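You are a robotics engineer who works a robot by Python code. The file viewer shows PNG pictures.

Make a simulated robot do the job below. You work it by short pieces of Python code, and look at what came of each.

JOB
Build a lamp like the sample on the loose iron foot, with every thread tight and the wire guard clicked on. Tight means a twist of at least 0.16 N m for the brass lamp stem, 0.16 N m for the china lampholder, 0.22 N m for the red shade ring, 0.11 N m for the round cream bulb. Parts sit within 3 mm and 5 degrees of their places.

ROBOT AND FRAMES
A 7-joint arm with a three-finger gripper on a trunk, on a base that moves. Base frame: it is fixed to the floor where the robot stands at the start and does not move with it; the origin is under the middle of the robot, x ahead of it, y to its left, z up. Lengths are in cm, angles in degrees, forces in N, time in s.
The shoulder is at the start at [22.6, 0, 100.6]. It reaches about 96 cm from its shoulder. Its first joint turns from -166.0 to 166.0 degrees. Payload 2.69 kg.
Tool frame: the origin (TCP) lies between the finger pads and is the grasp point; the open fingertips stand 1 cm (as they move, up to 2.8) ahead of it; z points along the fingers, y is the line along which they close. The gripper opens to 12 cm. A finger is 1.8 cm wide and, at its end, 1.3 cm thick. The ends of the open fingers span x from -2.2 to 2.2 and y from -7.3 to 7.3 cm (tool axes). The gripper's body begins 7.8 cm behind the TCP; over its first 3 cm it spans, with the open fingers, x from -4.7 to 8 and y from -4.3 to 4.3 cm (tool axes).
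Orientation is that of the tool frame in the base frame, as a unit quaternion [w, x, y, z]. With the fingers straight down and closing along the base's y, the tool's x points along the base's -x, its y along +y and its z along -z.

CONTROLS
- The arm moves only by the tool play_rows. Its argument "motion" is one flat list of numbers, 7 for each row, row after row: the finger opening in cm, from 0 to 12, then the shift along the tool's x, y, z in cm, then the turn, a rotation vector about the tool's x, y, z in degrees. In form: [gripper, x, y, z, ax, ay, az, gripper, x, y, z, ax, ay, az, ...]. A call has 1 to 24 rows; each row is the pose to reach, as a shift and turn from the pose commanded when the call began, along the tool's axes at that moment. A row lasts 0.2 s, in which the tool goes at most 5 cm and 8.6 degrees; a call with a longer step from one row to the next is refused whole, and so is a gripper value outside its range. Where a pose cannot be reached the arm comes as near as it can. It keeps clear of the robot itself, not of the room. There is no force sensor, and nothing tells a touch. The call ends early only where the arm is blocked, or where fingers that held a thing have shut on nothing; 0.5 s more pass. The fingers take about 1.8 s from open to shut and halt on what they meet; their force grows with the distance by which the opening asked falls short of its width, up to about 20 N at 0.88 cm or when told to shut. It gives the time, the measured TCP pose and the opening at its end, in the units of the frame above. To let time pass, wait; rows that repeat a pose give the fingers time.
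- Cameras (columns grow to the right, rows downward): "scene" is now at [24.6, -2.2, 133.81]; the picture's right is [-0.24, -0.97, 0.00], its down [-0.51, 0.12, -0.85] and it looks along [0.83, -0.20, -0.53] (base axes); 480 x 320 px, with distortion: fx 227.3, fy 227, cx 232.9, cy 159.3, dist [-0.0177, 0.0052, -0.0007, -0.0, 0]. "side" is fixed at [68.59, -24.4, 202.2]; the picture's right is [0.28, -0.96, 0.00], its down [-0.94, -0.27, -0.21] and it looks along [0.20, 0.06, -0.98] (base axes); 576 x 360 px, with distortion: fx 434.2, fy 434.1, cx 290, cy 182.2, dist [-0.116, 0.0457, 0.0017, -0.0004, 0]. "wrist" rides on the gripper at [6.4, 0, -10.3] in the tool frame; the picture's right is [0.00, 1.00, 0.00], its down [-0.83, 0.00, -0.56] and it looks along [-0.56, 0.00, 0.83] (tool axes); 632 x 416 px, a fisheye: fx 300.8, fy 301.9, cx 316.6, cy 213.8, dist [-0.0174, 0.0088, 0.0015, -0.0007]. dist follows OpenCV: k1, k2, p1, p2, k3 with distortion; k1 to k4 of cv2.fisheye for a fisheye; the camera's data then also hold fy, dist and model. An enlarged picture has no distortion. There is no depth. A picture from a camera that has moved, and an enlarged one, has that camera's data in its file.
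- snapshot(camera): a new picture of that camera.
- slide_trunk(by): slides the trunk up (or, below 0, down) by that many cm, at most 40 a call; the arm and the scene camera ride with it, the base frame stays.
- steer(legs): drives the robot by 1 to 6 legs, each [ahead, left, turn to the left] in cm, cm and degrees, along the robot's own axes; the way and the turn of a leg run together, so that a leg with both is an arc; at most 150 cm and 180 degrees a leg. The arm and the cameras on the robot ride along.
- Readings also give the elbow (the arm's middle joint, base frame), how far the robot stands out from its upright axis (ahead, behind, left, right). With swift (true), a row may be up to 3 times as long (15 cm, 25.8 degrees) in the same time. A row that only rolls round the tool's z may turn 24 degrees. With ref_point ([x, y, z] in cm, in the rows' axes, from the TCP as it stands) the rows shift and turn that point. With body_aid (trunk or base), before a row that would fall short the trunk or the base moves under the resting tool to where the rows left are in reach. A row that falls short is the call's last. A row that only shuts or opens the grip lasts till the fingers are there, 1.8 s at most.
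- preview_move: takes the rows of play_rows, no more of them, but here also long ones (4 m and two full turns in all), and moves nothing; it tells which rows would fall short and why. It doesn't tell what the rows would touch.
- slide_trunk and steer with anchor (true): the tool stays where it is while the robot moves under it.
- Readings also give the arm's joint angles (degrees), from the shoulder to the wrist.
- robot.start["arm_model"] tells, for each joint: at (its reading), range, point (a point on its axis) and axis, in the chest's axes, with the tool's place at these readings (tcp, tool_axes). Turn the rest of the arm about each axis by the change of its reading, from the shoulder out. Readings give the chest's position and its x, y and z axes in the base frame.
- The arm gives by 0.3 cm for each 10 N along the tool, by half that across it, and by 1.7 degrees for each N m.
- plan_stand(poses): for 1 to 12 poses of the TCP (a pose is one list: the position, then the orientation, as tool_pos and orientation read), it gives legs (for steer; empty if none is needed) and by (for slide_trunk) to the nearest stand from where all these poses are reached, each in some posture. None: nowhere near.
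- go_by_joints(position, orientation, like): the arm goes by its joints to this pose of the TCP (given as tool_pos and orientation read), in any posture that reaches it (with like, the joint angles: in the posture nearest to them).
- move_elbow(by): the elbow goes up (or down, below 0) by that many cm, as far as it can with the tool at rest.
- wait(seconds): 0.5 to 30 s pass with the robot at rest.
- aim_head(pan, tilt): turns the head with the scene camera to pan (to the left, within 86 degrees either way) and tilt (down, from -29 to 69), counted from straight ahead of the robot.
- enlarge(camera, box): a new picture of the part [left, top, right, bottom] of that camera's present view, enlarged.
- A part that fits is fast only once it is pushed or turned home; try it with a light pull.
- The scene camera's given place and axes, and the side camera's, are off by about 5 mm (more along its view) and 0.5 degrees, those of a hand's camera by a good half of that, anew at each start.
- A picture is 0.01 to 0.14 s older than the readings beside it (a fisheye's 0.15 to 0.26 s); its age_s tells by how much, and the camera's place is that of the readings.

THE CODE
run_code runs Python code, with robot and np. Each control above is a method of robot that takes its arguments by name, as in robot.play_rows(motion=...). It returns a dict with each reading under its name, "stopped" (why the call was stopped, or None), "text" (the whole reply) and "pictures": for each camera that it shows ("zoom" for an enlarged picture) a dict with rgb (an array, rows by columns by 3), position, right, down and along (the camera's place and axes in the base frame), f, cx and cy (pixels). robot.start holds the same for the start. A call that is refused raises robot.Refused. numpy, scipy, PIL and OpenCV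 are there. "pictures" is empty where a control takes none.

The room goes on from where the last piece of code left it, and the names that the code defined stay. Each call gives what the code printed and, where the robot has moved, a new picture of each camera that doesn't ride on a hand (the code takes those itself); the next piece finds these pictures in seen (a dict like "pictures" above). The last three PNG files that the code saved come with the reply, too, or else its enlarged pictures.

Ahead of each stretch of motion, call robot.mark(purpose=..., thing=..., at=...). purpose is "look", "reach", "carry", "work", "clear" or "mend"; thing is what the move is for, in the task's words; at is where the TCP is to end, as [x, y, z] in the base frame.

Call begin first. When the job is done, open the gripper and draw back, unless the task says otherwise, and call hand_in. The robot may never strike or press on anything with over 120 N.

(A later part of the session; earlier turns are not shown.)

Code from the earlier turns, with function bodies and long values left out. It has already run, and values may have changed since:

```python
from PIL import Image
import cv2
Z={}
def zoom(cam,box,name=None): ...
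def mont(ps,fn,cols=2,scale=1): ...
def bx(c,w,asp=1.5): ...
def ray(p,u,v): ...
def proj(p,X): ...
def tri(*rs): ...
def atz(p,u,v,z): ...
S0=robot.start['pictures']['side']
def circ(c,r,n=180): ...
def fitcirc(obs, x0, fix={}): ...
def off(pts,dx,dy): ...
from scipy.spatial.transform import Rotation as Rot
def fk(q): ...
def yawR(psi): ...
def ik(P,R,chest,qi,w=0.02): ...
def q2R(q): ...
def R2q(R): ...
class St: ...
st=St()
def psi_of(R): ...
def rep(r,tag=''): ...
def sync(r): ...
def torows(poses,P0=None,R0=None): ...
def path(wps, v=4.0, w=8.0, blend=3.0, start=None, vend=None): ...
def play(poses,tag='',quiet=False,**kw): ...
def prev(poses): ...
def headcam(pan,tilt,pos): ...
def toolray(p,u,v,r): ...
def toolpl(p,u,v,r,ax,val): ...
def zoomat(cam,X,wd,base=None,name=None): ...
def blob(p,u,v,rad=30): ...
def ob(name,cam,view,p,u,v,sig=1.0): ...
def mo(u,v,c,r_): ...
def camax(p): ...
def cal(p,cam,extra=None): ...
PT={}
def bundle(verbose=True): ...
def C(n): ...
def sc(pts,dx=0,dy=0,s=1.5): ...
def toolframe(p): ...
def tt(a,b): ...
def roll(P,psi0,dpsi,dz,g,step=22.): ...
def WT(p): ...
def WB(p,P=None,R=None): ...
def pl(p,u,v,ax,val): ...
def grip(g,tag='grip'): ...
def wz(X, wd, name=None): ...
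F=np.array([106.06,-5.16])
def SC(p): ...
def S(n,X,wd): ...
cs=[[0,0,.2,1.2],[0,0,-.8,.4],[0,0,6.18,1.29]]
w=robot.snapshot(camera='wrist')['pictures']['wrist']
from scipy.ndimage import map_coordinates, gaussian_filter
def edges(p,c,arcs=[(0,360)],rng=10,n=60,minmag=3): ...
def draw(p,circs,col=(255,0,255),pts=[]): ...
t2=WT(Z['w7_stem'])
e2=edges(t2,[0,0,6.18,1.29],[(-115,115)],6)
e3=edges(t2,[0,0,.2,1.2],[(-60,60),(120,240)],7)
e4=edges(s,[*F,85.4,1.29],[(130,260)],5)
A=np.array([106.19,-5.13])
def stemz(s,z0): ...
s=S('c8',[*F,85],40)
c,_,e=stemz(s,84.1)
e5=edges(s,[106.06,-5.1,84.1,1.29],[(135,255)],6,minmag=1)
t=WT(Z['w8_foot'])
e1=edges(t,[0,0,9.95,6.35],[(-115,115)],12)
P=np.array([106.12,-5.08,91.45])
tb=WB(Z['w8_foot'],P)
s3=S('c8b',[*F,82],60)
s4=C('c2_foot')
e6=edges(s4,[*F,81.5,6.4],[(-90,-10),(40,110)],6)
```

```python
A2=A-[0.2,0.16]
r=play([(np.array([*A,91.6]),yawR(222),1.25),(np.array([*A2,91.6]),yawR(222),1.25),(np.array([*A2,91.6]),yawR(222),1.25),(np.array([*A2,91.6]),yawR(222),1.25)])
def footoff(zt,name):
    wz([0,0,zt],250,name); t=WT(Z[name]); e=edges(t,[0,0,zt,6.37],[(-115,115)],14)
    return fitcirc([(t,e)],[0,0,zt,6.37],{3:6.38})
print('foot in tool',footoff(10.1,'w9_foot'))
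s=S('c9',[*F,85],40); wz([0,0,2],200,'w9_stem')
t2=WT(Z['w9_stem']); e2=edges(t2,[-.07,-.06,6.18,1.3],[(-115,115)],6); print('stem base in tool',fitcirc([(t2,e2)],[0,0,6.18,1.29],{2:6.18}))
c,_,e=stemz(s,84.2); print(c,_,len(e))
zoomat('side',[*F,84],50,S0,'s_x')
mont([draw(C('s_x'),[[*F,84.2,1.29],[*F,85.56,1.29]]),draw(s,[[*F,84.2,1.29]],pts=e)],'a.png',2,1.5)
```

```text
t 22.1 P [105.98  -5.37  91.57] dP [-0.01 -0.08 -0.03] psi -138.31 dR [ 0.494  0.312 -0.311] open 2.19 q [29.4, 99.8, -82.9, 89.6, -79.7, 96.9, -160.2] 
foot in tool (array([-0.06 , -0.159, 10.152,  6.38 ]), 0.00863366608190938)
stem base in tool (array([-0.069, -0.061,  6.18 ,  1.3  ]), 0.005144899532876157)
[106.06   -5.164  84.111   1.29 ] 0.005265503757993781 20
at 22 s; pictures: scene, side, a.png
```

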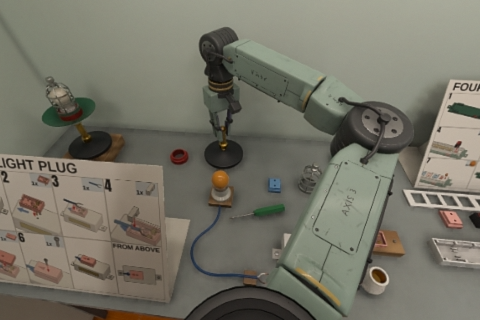

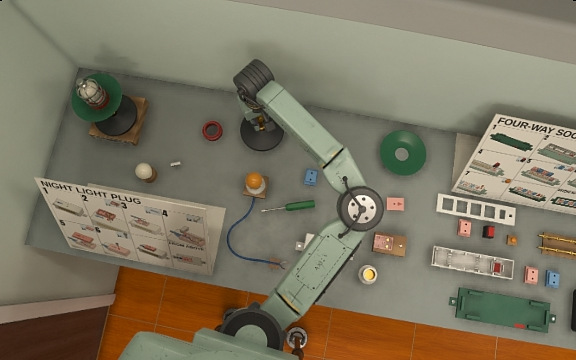

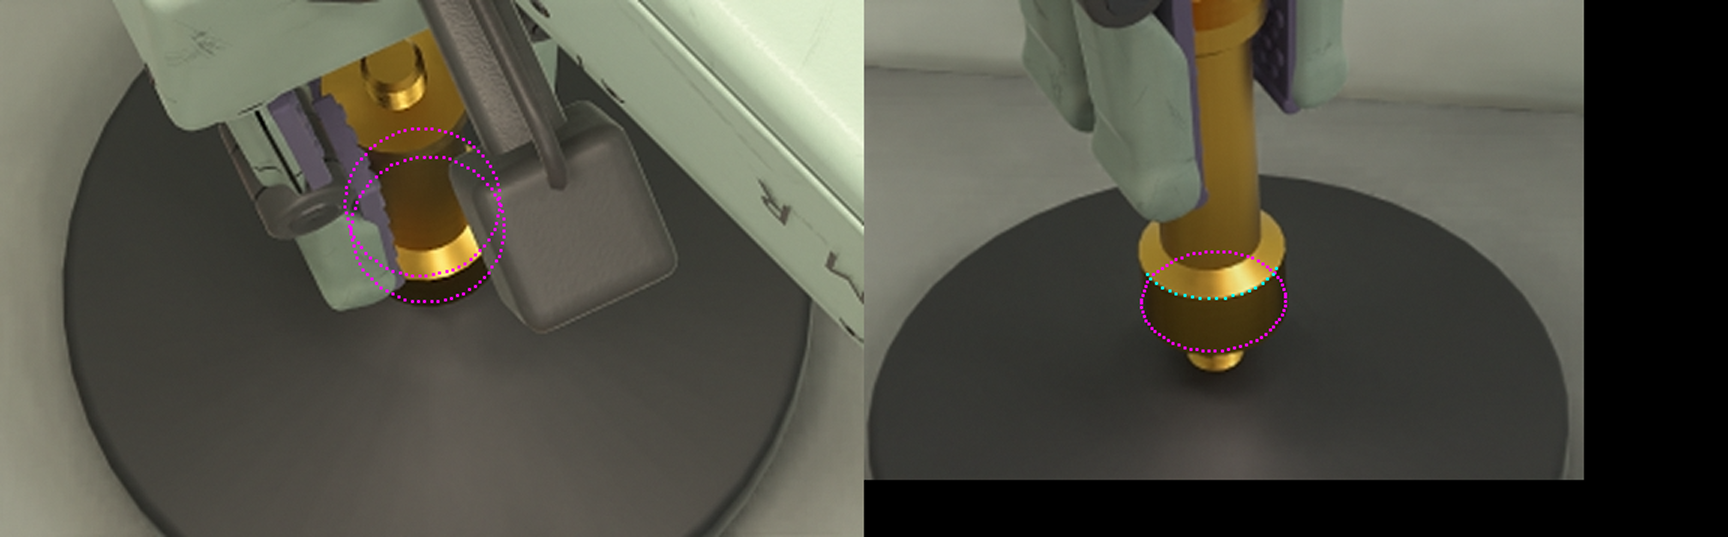

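```python
A3=A2+[0.04,0.0]
r=play([(np.array([*A3,z]),yawR(222),1.25) for z in (91.35,91.15,91.15)])
s=S('c10',[*F,85],40); c,_,e=stemz(s,r['tool_pos'][2]-7.42); print(c,_,len(e))
robot.mark(purpose='work',thing='brass lamp stem',at=[106.03,-5.25,90.4])
st.R=Rot.from_rotvec(np.radians([.25,.15,0])).as_matrix()@st.R
A4=A3+[0.0,0.04]
r=play(roll([*A4,91.15],222,-88,-0.04,1.25,step=8)) if False else None
st.R=yawR(222)
r=play(roll([*A4,91.15],222,-88,-0.04,1.25,step=18))
s2=S('c11',[*F,85],40); c,_,e2=stemz(s2,r['tool_pos'][2]-7.42); print(c,_,len(e2))
print('foot in tool',footoff(9.7,'w11_foot')); wz([0,0,2],200,'w11_stem')
mont([draw(s,[],pts=e),draw(s2,[],pts=e2),draw(WT(Z['w11_stem']),cs)],'a.png',3,1.)
```

```text
t 22.9 P [105.98  -5.23  91.14] dP [-0.05  0.06 -0.01] psi -138.31 dR [ 0.494  0.312 -0.311] open 2.19 q [29.4, 99.5, -83.1, 89.8, -80.0, 96.6, -160.1] 
[106.06   -5.149  83.709   1.29 ] 0.005329642740147378 20
 t 24.2 P [105.94  -5.28  91.24] dP [-0.09 -0.03  0.13] psi 134.10 dR [ 0.467 -0.074  0.099] open 2.19 q [29.9, 105.1, -88.6, 90.0, -74.6, 90.8, -73.6] 
[106.06   -5.173  83.752   1.29 ] 0.005261084424035971 20
foot in tool (array([0.004, 0.015, 9.675, 6.38 ]), 0.008781650391458925)
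at 24 s; pictures: scene, side, a.png
```

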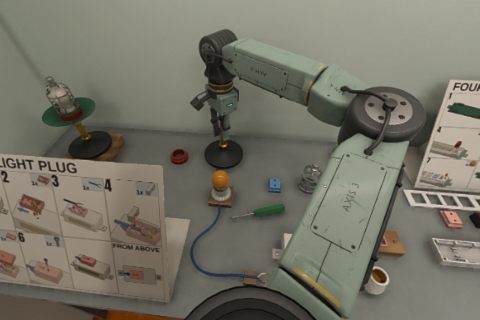

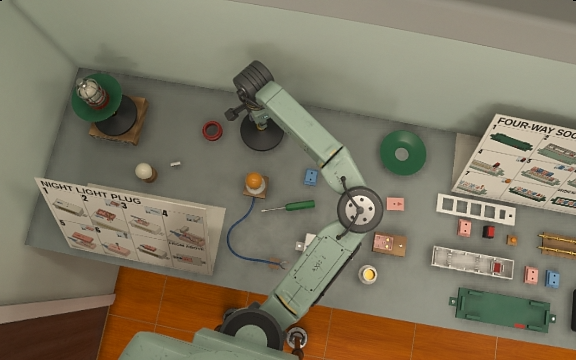

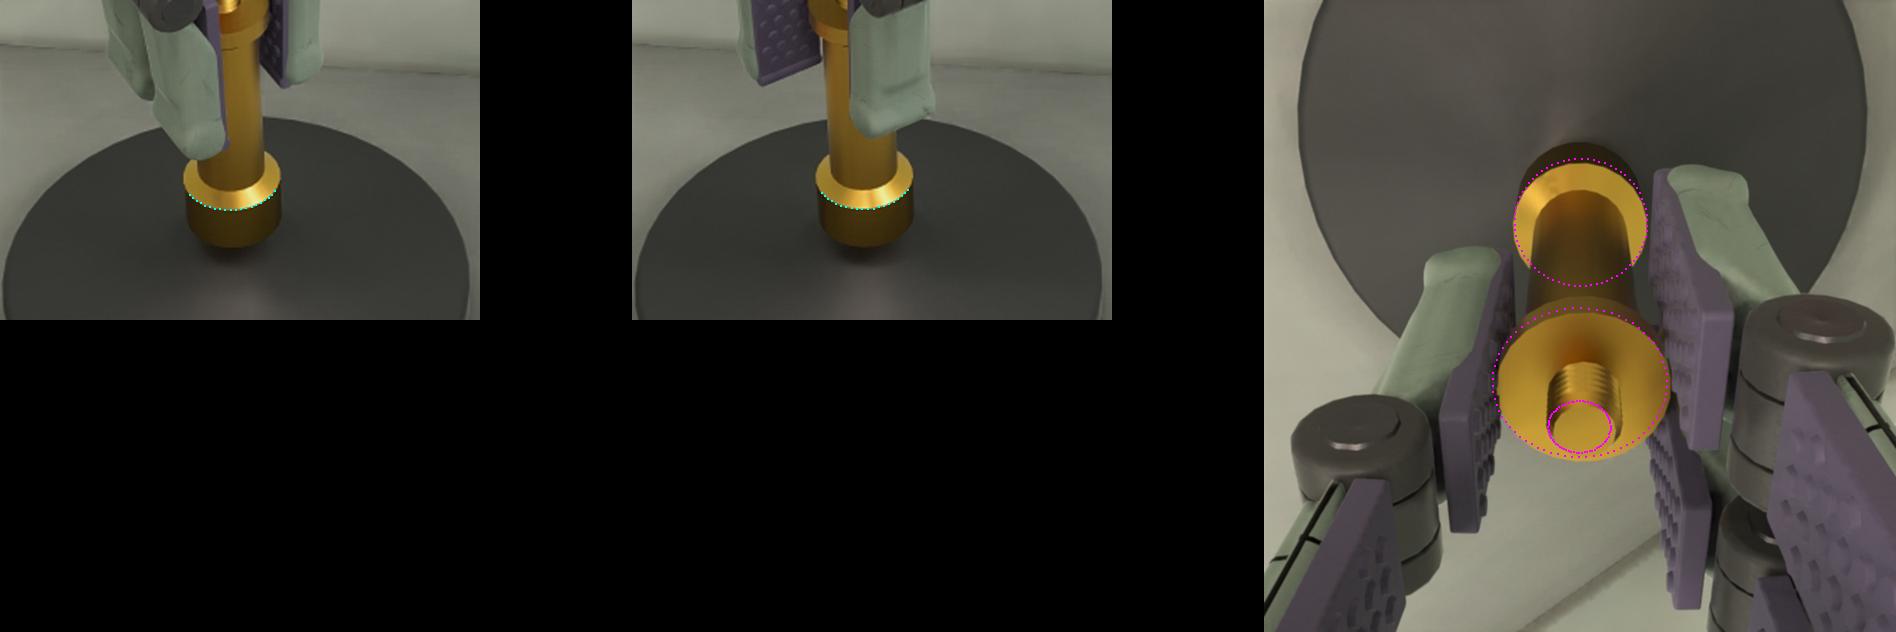

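```python
r=play([(np.array([*A4,z]),yawR(134),1.25) for z in (90.9,90.7,90.7)])
s=S('c10',[*F,85],40); c,_,e=stemz(s,r['tool_pos'][2]-7.45); print(c,_,len(e))
```

```text
t 24.9 P [106.07  -5.13  90.82] dP [0.04 0.12 0.12] psi 134.36 dR [0.406 0.077 0.355] open 2.19 q [29.8, 104.9, -89.0, 90.1, -74.9, 90.6, -73.6] 
[106.06   -5.15   83.371   1.29 ] 0.00639274211754683 20
at 25 s; pictures: scene, side, 129_zoom.png
```

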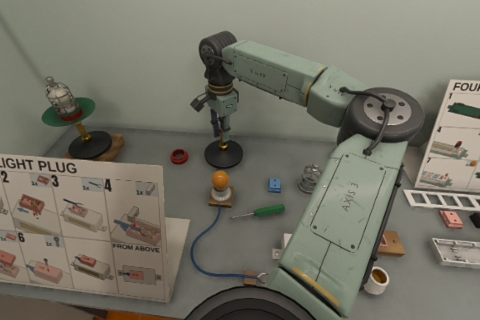

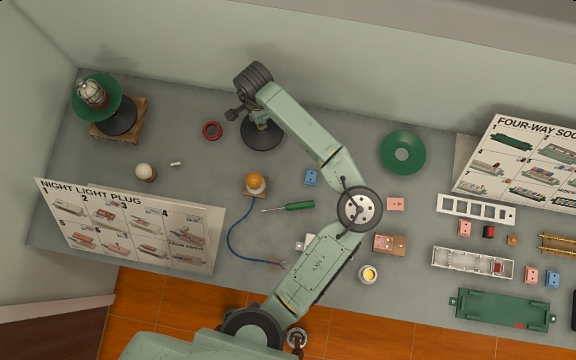

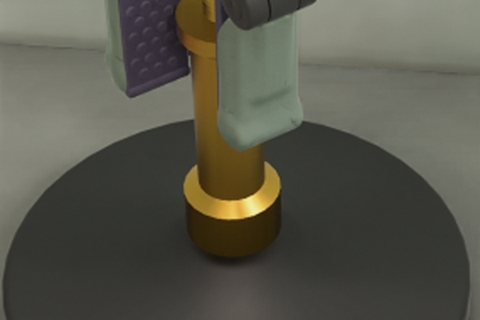

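```python
def turn(dpsi,z1,g=None,step=20,z0=None,xy=None,tag='turn'):
    P=st.P.copy()
    if z0 is not None: P[2]=z0
    if xy is not None: P[:2]=xy
    return play(roll(P,psi_of(st.R),dpsi,z1-P[2],st.g if g is None else g,step),tag)
r=turn(-100,90.48,z0=90.55)
s=S('c10',[*F,85],40); c,_,e=stemz(s,83.3); print(c,_,len(e))
print('foot in tool',footoff(9.2,'w11_foot')); wz([0,0,2],200,'w11_stem')
mont([draw(s,[],pts=e),draw(WT(Z['w11_stem']),cs)],'a.png',2,1.)
```

```text
turn t 26.5 P [106.18  -5.11  90.59] dP [0.15 0.14 0.11] psi 34.33 dR [ 0.539 -0.195  0.332] open 2.19 q [29.7, 109.5, -93.8, 90.2, -70.3, 85.7, 24.9] 
[106.06   -5.157  83.234   1.29 ] 0.006347275442633156 20
foot in tool (array([0.021, 0.125, 9.195, 6.38 ]), 0.008891030312075344)
at 26 s; pictures: scene, side, a.png
```

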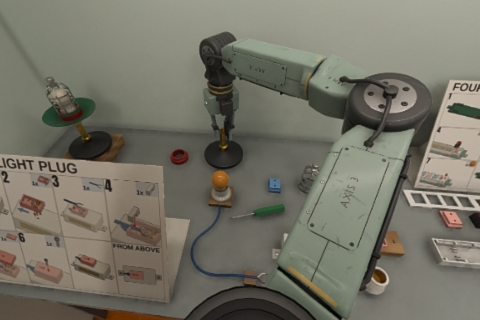

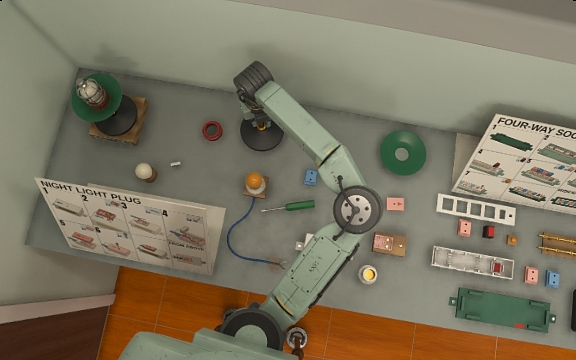

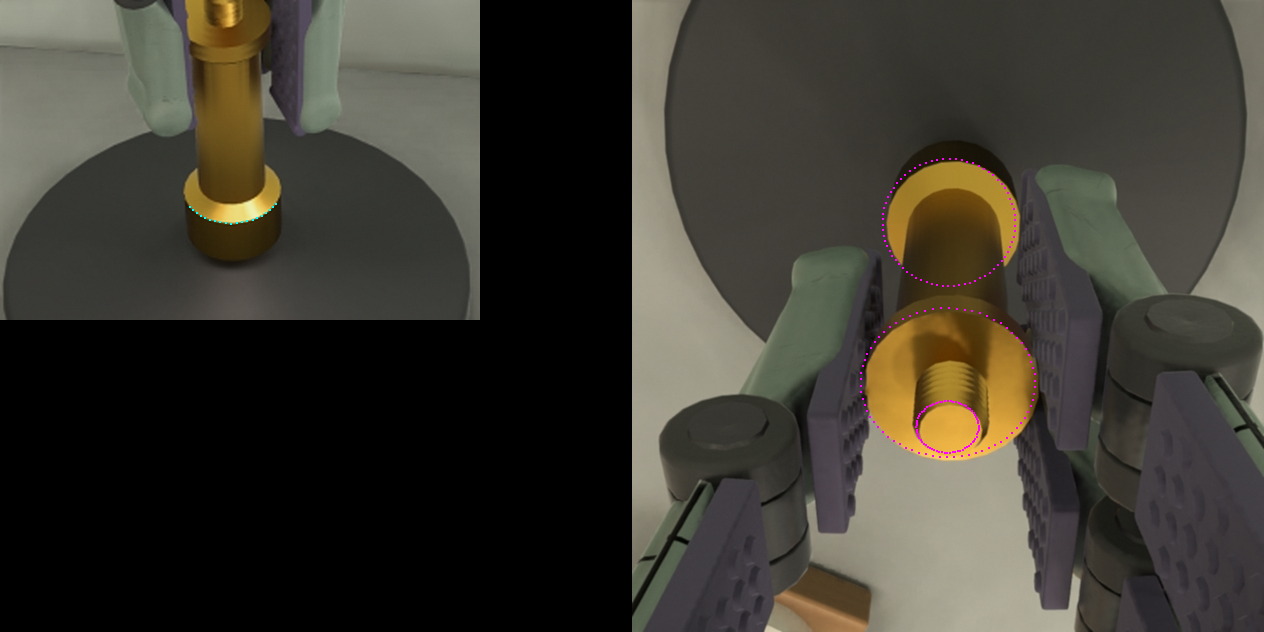

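```python
ps0=psi_of(st.R); Rk=st.R.copy()
st.R=Rot.from_rotvec(np.radians([.35,0,0])).as_matrix()@st.R
try:
    r=play(roll([106.03,-5.23,90.48],ps0,-140,-0.1,1.25,20))
except robot.Refused as ex:
    print(ex); st.R=Rk; r=turn(-140,90.38)
s=S('c10',[*F,85],40); c,_,e=stemz(s,83.15); print(c,_,len(e))
print('foot in tool',footoff(9.1,'w11_foot')); wz([0,0,2],200,'w11_stem')
mont([draw(s,[],pts=e),draw(WT(Z['w11_stem']),cs)],'a.png',2,1.)
```

```text
t 28.3 P [106.14  -5.2   90.68] dP [0.11 0.03 0.3 ] psi -105.69 dR [ 0.069 -0.092  0.313] open 2.19 q [29.1, 112.5, -97.1, 89.9, -67.3, 83.3, 163.8] 
[106.06   -5.13   83.215   1.29 ] 0.005240282647227306 20
foot in tool (array([0.096, 0.061, 9.151, 6.38 ]), 0.006884508211258332)
at 28 s; pictures: scene, side, a.png
```

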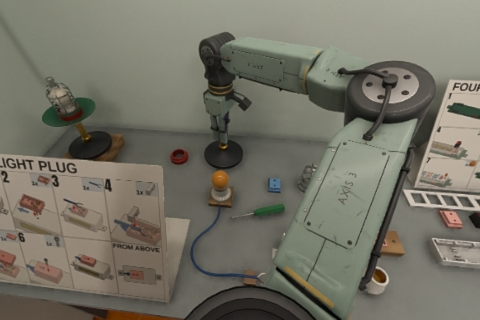

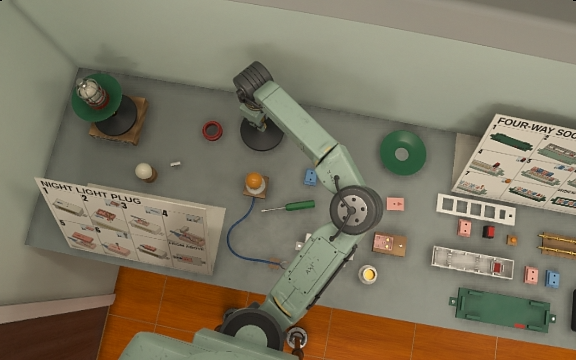

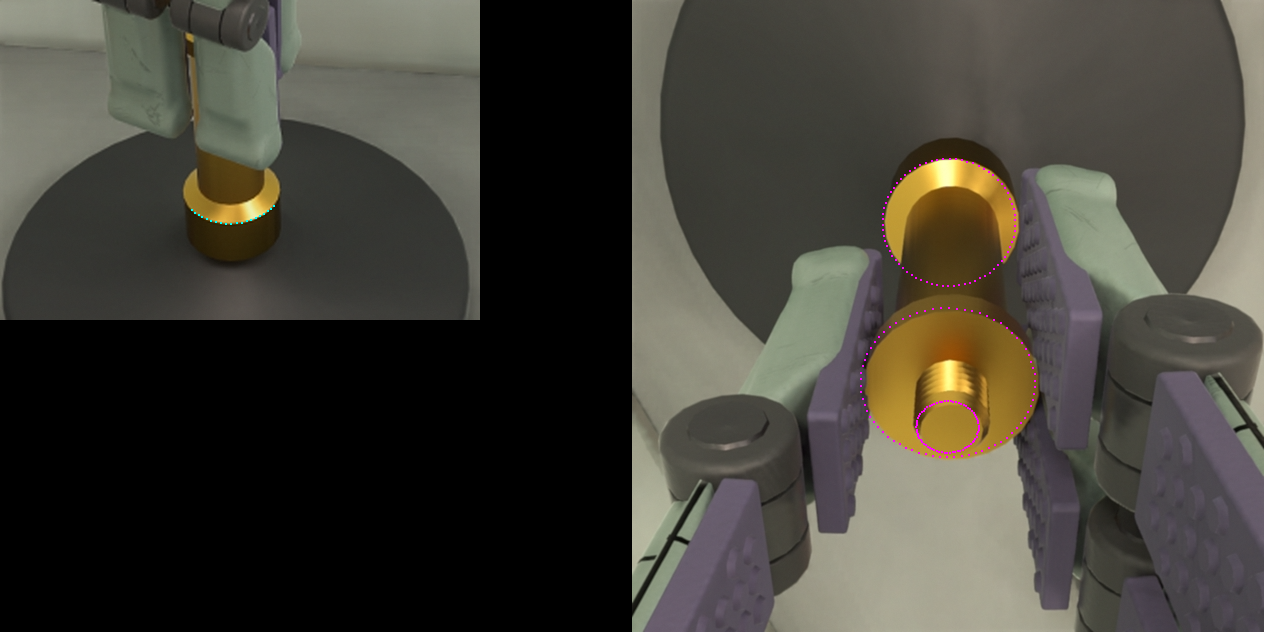

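```python
def phase(p,c,arcs,rng=6,Ns=(16,20,24,28,32,36,40,48,56,64)):
    e=edges(p,c,arcs,rng,n=720); cc,_=fitcirc([(p,e[::6])],c,{2:c[2]})
    P=np.array([atz(p,u,v,c[2]) for u,v in e]); d=P[:,:2]-cc[:2]; th=np.arctan2(d[:,1],d[:,0]); rr=np.hypot(*d.T)-cc[3]
    k=np.abs(rr)<0.04; th,rr=th[k],rr[k]-rr[k].mean()
    out={N:2*np.mean(rr*np.exp(1j*N*th)) for N in Ns}; N=max(out,key=lambda n:abs(out[n]))
    return N,round(abs(out[N]),4),round(float(np.degrees(np.angle(out[N]))/N),2)
print('collar',phase(WT(Z['w11_stem']),[-.03,.04,.2,1.2],[(115,245)]), phase(WT(Z['w7_stem']),[-.07,.04,.2,1.2],[(115,245)]))
print('foot wrist',phase(WB(Z['w11_foot']),[106.0,-5.25,81.25,6.38],[(-106-110,-106+110)],12),phase(WB(Z['w7_foot'],np.array([106.06,-5.16,92.8]),q2R(Z['w7_state']['orientation'])),[106.26,-5.1,81.5,6.35],[(222-110,222+110)],12))
def footph():
    s3=S('cf',[*F,82],46); return phase(s3,[106.0,-5.16,81.5,6.43],[(-100,-10),(40,125)],6)
print('foot scene',footph(),phase(C('c2_foot'),[106.0,-5.16,81.5,6.43],[(-100,-10),(40,125)],6))
w=robot.snapshot(camera='wrist')['pictures']['wrist']; Z['w12']=w
mont([w],'a.png',1,1.5)
```

```text
collar (24, np.float64(0.003), 4.25) (24, np.float64(0.0029), 5.44)
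foot wrist (48, np.float64(0.0011), 1.16) (40, np.float64(0.0012), 3.8)
foot scene (40, np.float64(0.0032), -3.07) (16, np.float64(0.0031), 3.45)
at 28 s; pictures: a.png
```

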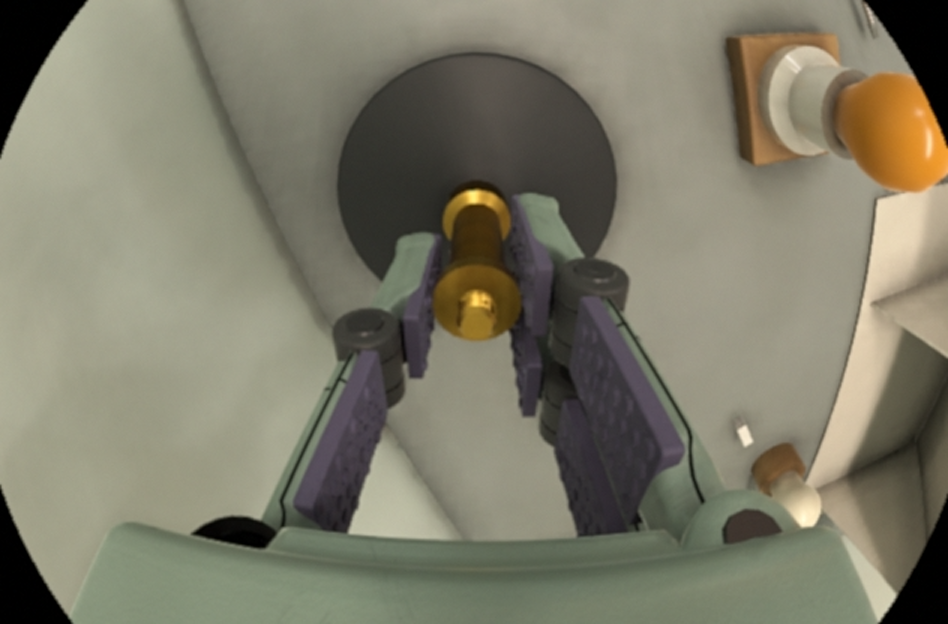

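```python
def refpics(tag):
    return dict(a=zoom('wrist',[465,70,535,130]),b=zoom('wrist',[465,258,535,318]),foot=footoff(st.last['tool_pos'][2]-81.45,'wf')[0],r=st.last)
REF={'free':refpics('')}
def edges2(p,c,arcs,rng=6,n=720):
    # sub-pixel edges by gradient centroid
    im=gaussian_filter(p['rgb'].astype(float),(0.7,0.7,0)); H,W=im.shape[:2]; out=[]
    for a,b in arcs:
        t=np.radians(np.linspace(a,b,max(3,int(n*(b-a)/360))))
        f=lambda t:proj(p,np.stack([c[0]+c[3]*np.cos(t),c[1]+c[3]*np.sin(t),np.full(len(t),c[2])],1))
        U=f(t);Tn=f(t+.01)-U;Tn/=np.linalg.norm(Tn,axis=1)[:,None]
        for u,tn in zip(U,Tn):
            nn=np.array([tn[1],-tn[0]]); s=np.arange(-rng,rng+.01,.25); L=u+s[:,None]*nn
            if L.min()<1 or L[:,0].max()>W-2 or L[:,1].max()>H-2: continue
            v=np.stack([map_coordinates(im[...,k],[L[:,1],L[:,0]],order=1) for k in range(3)],1)
            g=np.linalg.norm(v[4:]-v[:-4],axis=1); k=g.argmax()
            wv=np.clip(g-.4*g[k],0,None)*(np.abs(np.arange(len(g))-k)<12)
            if g[k]>3 and 4<k<len(g)-5: out.append(tuple(wv@L[2:-2]/wv.sum()))
    return out
def phase(p,c,arcs,rng=6,Ns=(20,24,28,32,36,40,48,56,64)):
    e=edges2(p,c,arcs,rng); cc,_=fitcirc([(p,e[::6])],c,{2:c[2]})
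    P=np.array([atz(p,u,v,c[2]) for u,v in e]); d=P[:,:2]-cc[:2]; th=np.arctan2(d[:,1],d[:,0]); rr=np.hypot(*d.T)-cc[3]
    k=np.abs(rr)<0.04; th,rr=th[k],rr[k]-rr[k].mean()
    out={N:2*np.mean(rr*np.exp(1j*N*th)) for N in Ns}; N=max(out,key=lambda n:abs(out[n]))
    return N,round(float(abs(out[N])),4),round(float(np.degrees(np.angle(out[N]))/N),2)
NN=range(18,80)
print('collar',phase(WT(Z['w11_stem']),[-.03,.04,.2,1.2],[(115,245)],8,NN), phase(WT(Z['w7_stem']),[-.07,.04,.2,1.2],[(115,245)],8,NN))
print('foot wrist',phase(WB(Z['w11_foot']),[106.0,-5.25,81.25,6.38],[(-106-110,-106+110)],12,NN),phase(WB(Z['w7_foot'],np.array([106.06,-5.16,92.8]),q2R(Z['w7_state']['orientation'])),[106.26,-5.1,81.5,6.35],[(222-110,222+110)],12,NN))
A4=np.array([106.0,-5.23])
grip(3.7,'open')
r=turn(328,90.5,step=23.5,xy=A4,tag='back')
s=S('c10',[*F,86],46); c,_,e=stemz(s,83.2); print(c,_,len(e))
grip(1.25)
r=turn(-188,90.33,z0=90.42,step=21)
s2=S('c11',[*F,85],40); c,_,e2=stemz(s2,83.15); print(c,_,len(e2))
print('foot in tool',footoff(9.1,'w11_foot')); wz([0,0,2],200,'w11_stem')
mont([draw(s,[],pts=e),draw(s2,[],pts=e2),draw(WT(Z['w11_stem']),cs)],'a.png',3,1.)
```

```text
collar (24, 0.0035, 4.07) (24, 0.0034, 4.71)
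foot wrist (44, 0.0066, 2.45) (44, 0.0062, -1.81)
open t 29.0 P [105.97  -5.21  90.38] dP [-0.06  0.02 -0.  ] psi -106.10 dR [ 0.092  0.069 -0.1  ] open 3.7 q [29.1, 112.5, -97.3, 90.2, -67.3, 83.2, 164.5] 
back t 32.3 P [105.9   -5.25  90.68] dP [-0.1  -0.02  0.18] psi -138.06 dR [ 0.239  0.337 -0.057] open 3.7 q [28.9, 95.7, -80.2, 90.1, -83.9, 99.7, -159.6] 
[106.06   -5.128  83.225   1.29 ] 0.006096710015335579 20
grip t 33.0 P [105.92  -5.4   90.59] dP [-0.08 -0.17  0.09] psi -138.16 dR [ 0.025  0.255 -0.164] open 2.22 q [28.9, 95.7, -80.3, 90.0, -84.0, 99.8, -159.7] 
turn t 35.3 P [106.18  -5.07  90.5 ] dP [0.18 0.16 0.17] psi 33.72 dR [ 0.143 -0.076 -0.283] open 2.22 q [29.4, 102.6, -87.1, 89.9, -77.4, 92.7, 27.4] 
[106.06   -5.139  83.229   1.29 ] 0.005091217019557047 20
foot in tool (array([-0.004,  0.072,  8.972,  6.38 ]), 0.007744817082092444)
at 35 s; pictures: scene, side, a.png
```

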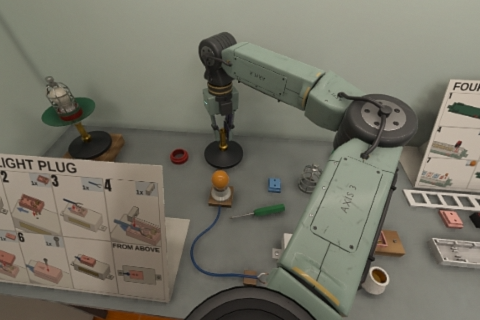

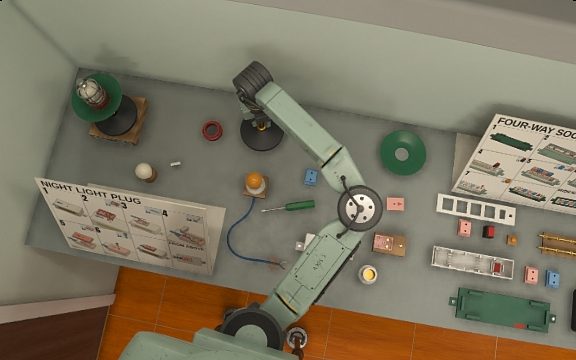

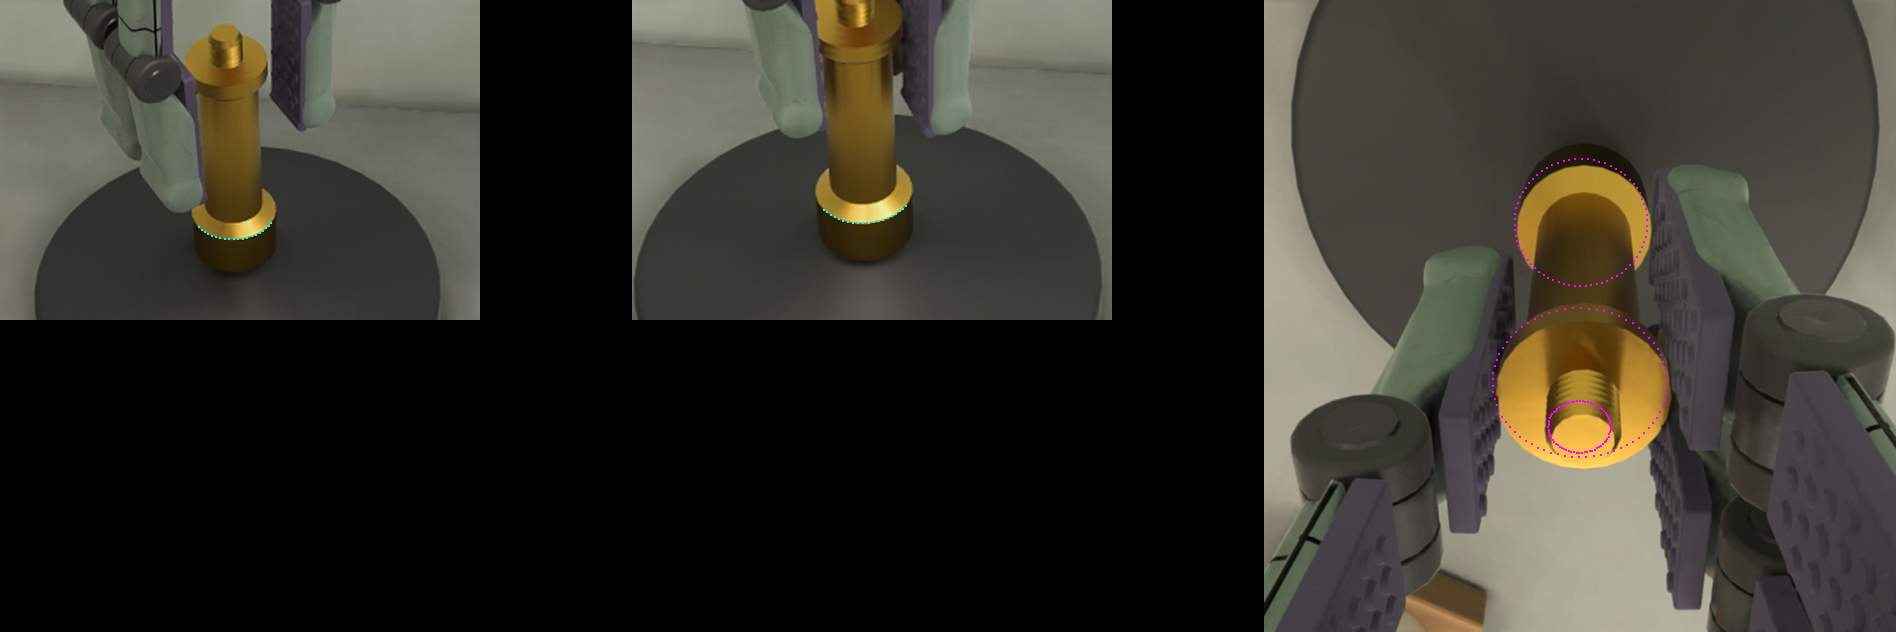

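```python
print('foot phase now',phase(WB(Z['w11_foot']),[106.0,-5.25,81.35,6.38],[(34-110,34+110)],14,[44]))
SX=PT['sampknob'][:2]
a=S('cs1',[*SX,86],50); b=S('cs2',[*F,83],46); c_=S('cs3',[*SX,87],22); d=S('cs4',[*F,83.5],18)
mont([a,b,c_,d],'a.png',2,1.8)
```

```text
foot phase now (44, 0.0066, 3.28)
at 35 s; pictures: a.png
```

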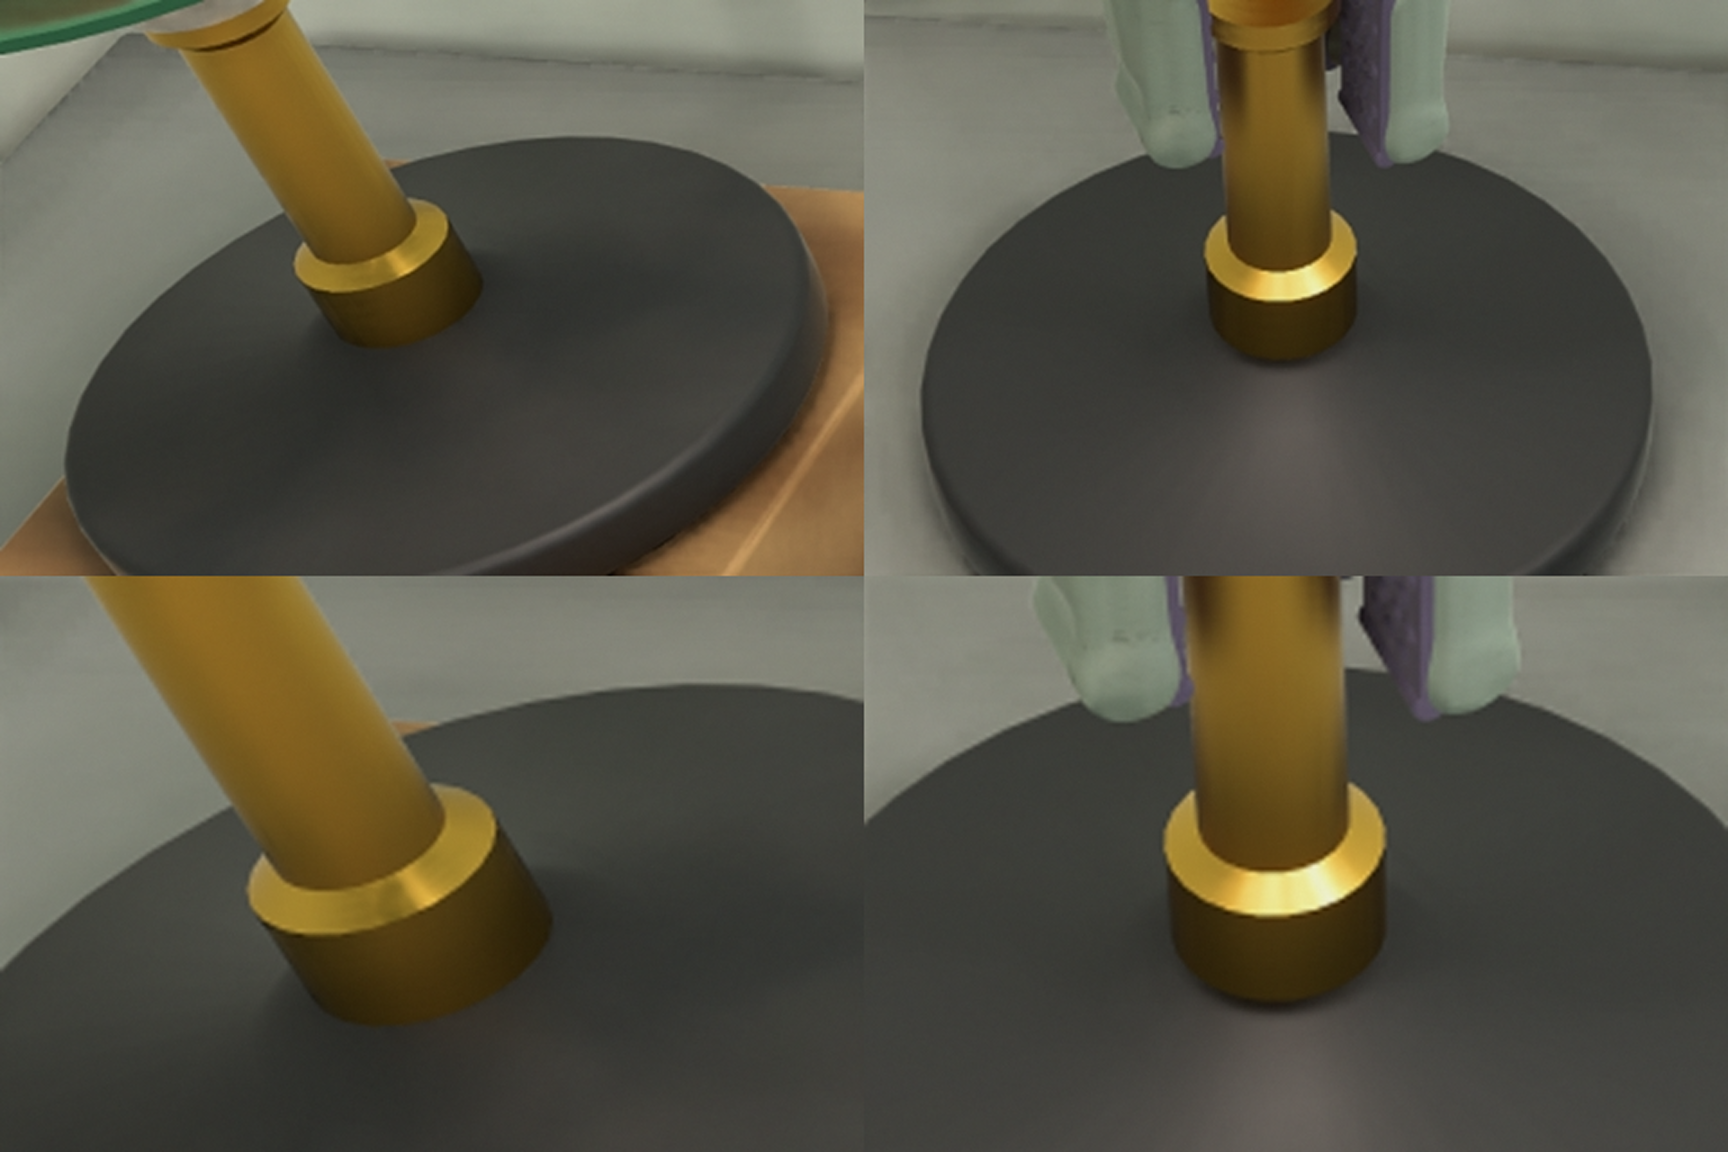

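```python
def relh(p,xy,zr,az,verbose=True):
    c=np.array([*xy,zr,6.43])
    for rng in (14,5):
        e=edges2(p,c,[(az-95,az-30),(az+30,az+95)],rng,120); c,rm=fitcirc([(p,e)],c,{2:zr})
    c2=np.array([c[0],c[1],zr+2.9,1.29])
    for rng in (10,4):
        e2=edges2(p,c2,[(az+125,az+235)],rng,120); c2,rm2=fitcirc([(p,e2)],c2,{0:c[0],1:c[1],3:1.29*c[3]/6.43})
    if verbose: print(c,round(rm,3),c2,round(rm2,3))
    return (c2[2]-zr)*6.43/c[3],e+e2
ims=[]
for zr in (84.0,84.3,84.5):
    h,e=relh(a,SX,zr,52.5); print('sample',h)
ims.append(draw(a,[],pts=e))
h,e=relh(b,F,81.5,15); print('mine',h); ims.append(draw(b,[],pts=e))
mont(ims,'a.png',2,1.8)
```

```text
[98.678 38.522 84.     6.623] 0.009 [98.678 38.522 87.019  1.329] 0.007
sample 2.930786770187438
[98.535 38.324 84.3    6.58 ] 0.012 [98.535 38.324 87.176  1.32 ] 0.009
sample 2.8103749158198585
[98.38  38.119 84.5    6.55 ] 0.013 [98.38  38.119 87.345  1.314] 0.009
sample 2.792736829377876
[106.091  -5.14   81.5     6.443] 0.008 [106.091  -5.14   84.575   1.293] 0.004
mine 3.06847929703082
at 35 s; pictures: a.png
```

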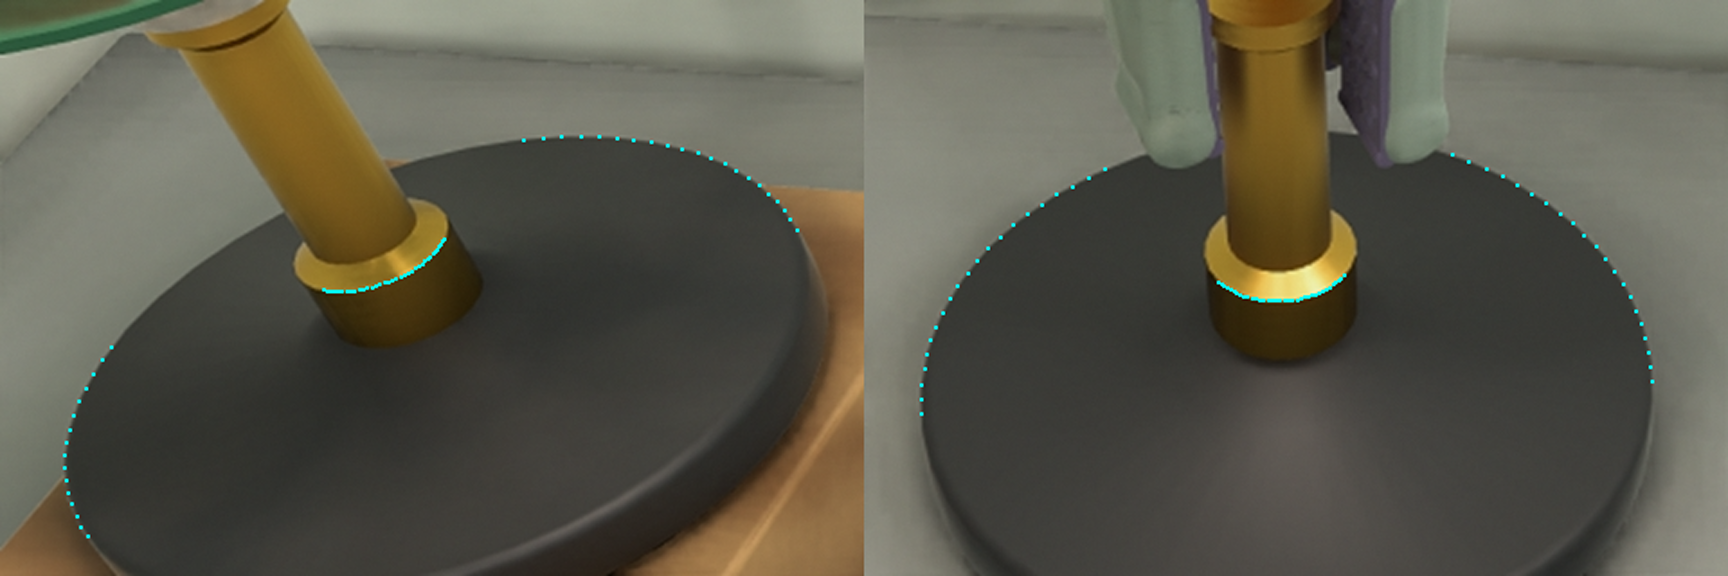

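```python
h,e=relh(a,SX,85.3,52.5); print('sample',h)
def footphase(name='wf'):
    zt=st.last['tool_pos'][2]-81.5
    c,rm=footoff(zt,name); t=WT(Z[name])
    N,amp,ph=phase(t,c,[(-110,110)],6,[44])
    ps=psi_of(st.R)
    return dict(c=c[:3].round(3).tolist(),amp=amp,ph_tool=ph,ph_world=round((ps-ph)%(360/44),2))
def collarphase():
    wz([0,0,.2],110,'wc'); t=WT(Z['wc']); c=[-.05,.04,.1,1.2]
    e=edges2(t,c,[(115,245)],25,100); c,_=fitcirc([(t,e)],c,{2:.1})
    return phase(t,c,[(115,245)],6,[24])
print(footphase(),collarphase())
r=turn(-45,90.25,step=15)
print(footphase(),collarphase())
b=S('cs2',[*F,83],46); print(relh(b,F,81.5,15)[0])
mont([b,Z['wc']],'a.png')
```

```text
[97.696 37.22  85.3    6.44 ] 0.011 [97.696 37.22  88.087  1.292] 0.009
sample 2.782806544580551
{'c': [-0.003, 0.072, 8.966], 'amp': 0.0065, 'ph_tool': -2.26, 'ph_world': np.float64(3.53)} (24, 0.0041, -0.74)
turn t 36.3 P [106.08  -5.25  90.47] dP [ 0.08 -0.02  0.22] psi -11.25 dR [ 0.103 -0.125 -0.25 ] open 2.22 q [29.6, 104.3, -89.1, 90.0, -75.7, 90.7, 72.0] 
{'c': [0.036, 0.062, 8.937], 'amp': 0.0066, 'ph_tool': 0.87, 'ph_world': np.float64(4.49)} (24, 0.0041, -2.0)
[105.937  -5.176  81.5     6.426] 0.008 [105.937  -5.176  84.552   1.289] 0.004
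3.053456782403027
at 36 s; pictures: scene, side, a.png
```

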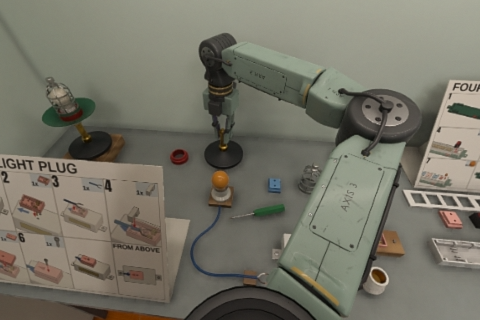

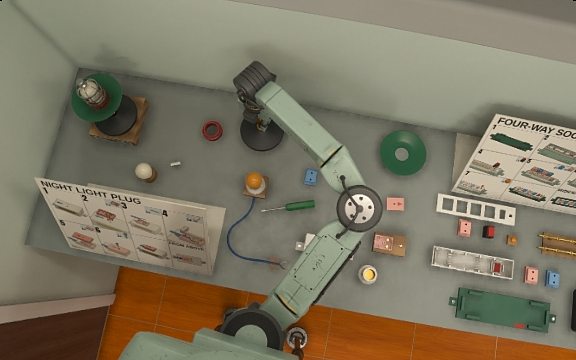

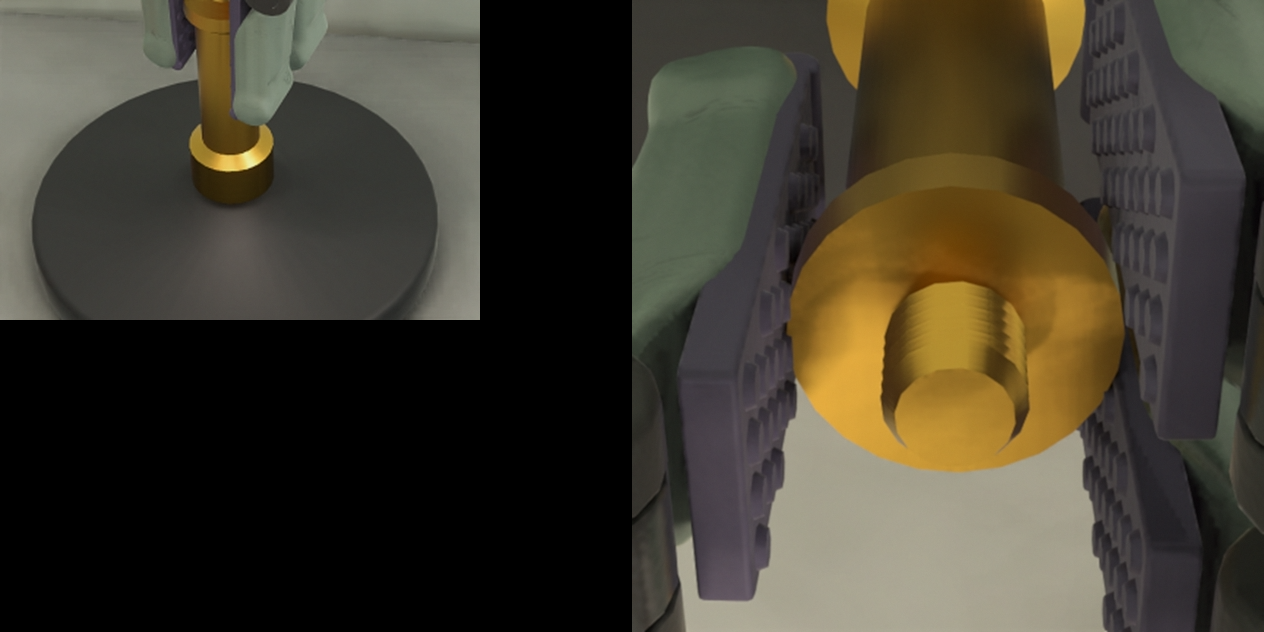

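```python
import os,glob,json
fs=sorted(glob.glob('*zoom*')); print(len(fs),fs[-3:])
im=Image.open('129_zoom.png'); print(im.info)
for k in ['c9','c10','c11']:
    print(k,relh(SC(Z[k]),F,81.5,15)[0])
```

```text
0 []
Traceback (most recent call last):
  File "code38", line 4, in <module>
    im=Image.open('129_zoom.png'); print(im.info)
FileNotFoundError: [Errno 2] No such file or directory: '129_zoom.png'
at 36 s; pictures: none, as the robot has not moved
```

```python
for k in ['c10','c11','cs2']:
    print(k,relh(SC(Z[k]),F,81.5,15)[0])
```

```text
[106.011  -5.145  81.5     6.412] 0.01 [106.011  -5.145  84.63    1.286] 0.003
c10 3.13883788357119
[106.09   -5.138  81.5     6.434] 0.008 [106.09   -5.138  84.558   1.291] 0.004
c11 3.05627917263933
[105.937  -5.176  81.5     6.426] 0.008 [105.937  -5.176  84.552   1.289] 0.004
cs2 3.053456782403027
at 36 s; pictures: none, as the robot has not moved
```

```python
r=turn(-95,90.25,step=19)
print(footphase(),collarphase())
b=S('cs2',[*F,83],46); print(relh(b,F,81.5,15)[0])
REF['free2']=refpics('')
grip(3.7,'open')
r=turn(328,90.4,step=23.5,tag='back')
grip(1.25)
print(footphase(),collarphase())
r=turn(-328,90.2,z0=90.34,step=22)
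print(footphase(),collarphase())
REF['s3']=refpics('')
b=S('cs2',[*F,83],46); print(relh(b,F,81.5,15)[0])
mont([b,Z['wc'],REF['s3']['a'],REF['s3']['b']],'a.png')
```

```text
turn t 37.8 P [106.16  -5.28  90.4 ] dP [ 0.16 -0.05  0.15] psi -106.26 dR [-0.069  0.092 -0.26 ] open 2.24 q [29.1, 112.1, -97.1, 90.0, -67.8, 83.5, 164.6] 
{'c': [0.009, 0.032, 8.899], 'amp': 0.0064, 'ph_tool': 2.29, 'ph_world': np.float64(6.26)} (24, 0.004, -2.69)
[105.93   -5.171  81.5     6.424] 0.009 [105.93   -5.171  84.513   1.289] 0.004
3.015553837862176
open t 38.5 P [106.1   -5.18  90.34] dP [0.1  0.05 0.09] psi -106.26 dR [ 0.023  0.16  -0.26 ] open 3.71 q [29.1, 112.1, -97.2, 90.3, -67.7, 83.4, 164.7] 
back t 41.7 P [106.    -5.34  90.45] dP [ 0.   -0.11  0.05] psi -138.06 dR [-0.321 -0.123 -0.057] open 3.71 q [28.8, 95.4, -80.3, 90.4, -84.6, 99.8, -159.5] 
grip t 42.7 P [106.04  -5.38  90.44] dP [ 0.04 -0.15  0.04] psi -138.06 dR [-0.321 -0.123 -0.057] open 2.25 q [28.8, 95.5, -80.3, 90.4, -84.6, 99.8, -159.5] 
{'c': [-0.081, 0.079, 8.94], 'amp': 0.0065, 'ph_tool': 2.9, 'ph_world': np.float64(6.37)} (24, 0.0038, -4.11)
turn t 46.4 P [106.1   -5.4   90.32] dP [ 0.1  -0.17  0.12] psi -106.51 dR [ 0.     0.    -0.512] open 2.25 q [29.4, 111.3, -96.2, 90.2, -68.6, 84.1, 165.1] 
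{'c': [0.011, 0.014, 8.802], 'amp': 0.0064, 'ph_tool': 2.01, 'ph_world': np.float64(6.54)} (24, 0.0039, -6.98)
[106.018  -5.156  81.5     6.436] 0.008 [106.018  -5.156  84.379   1.291] 0.005
2.875805465241527
at 46 s; pictures: scene, side, a.png
```

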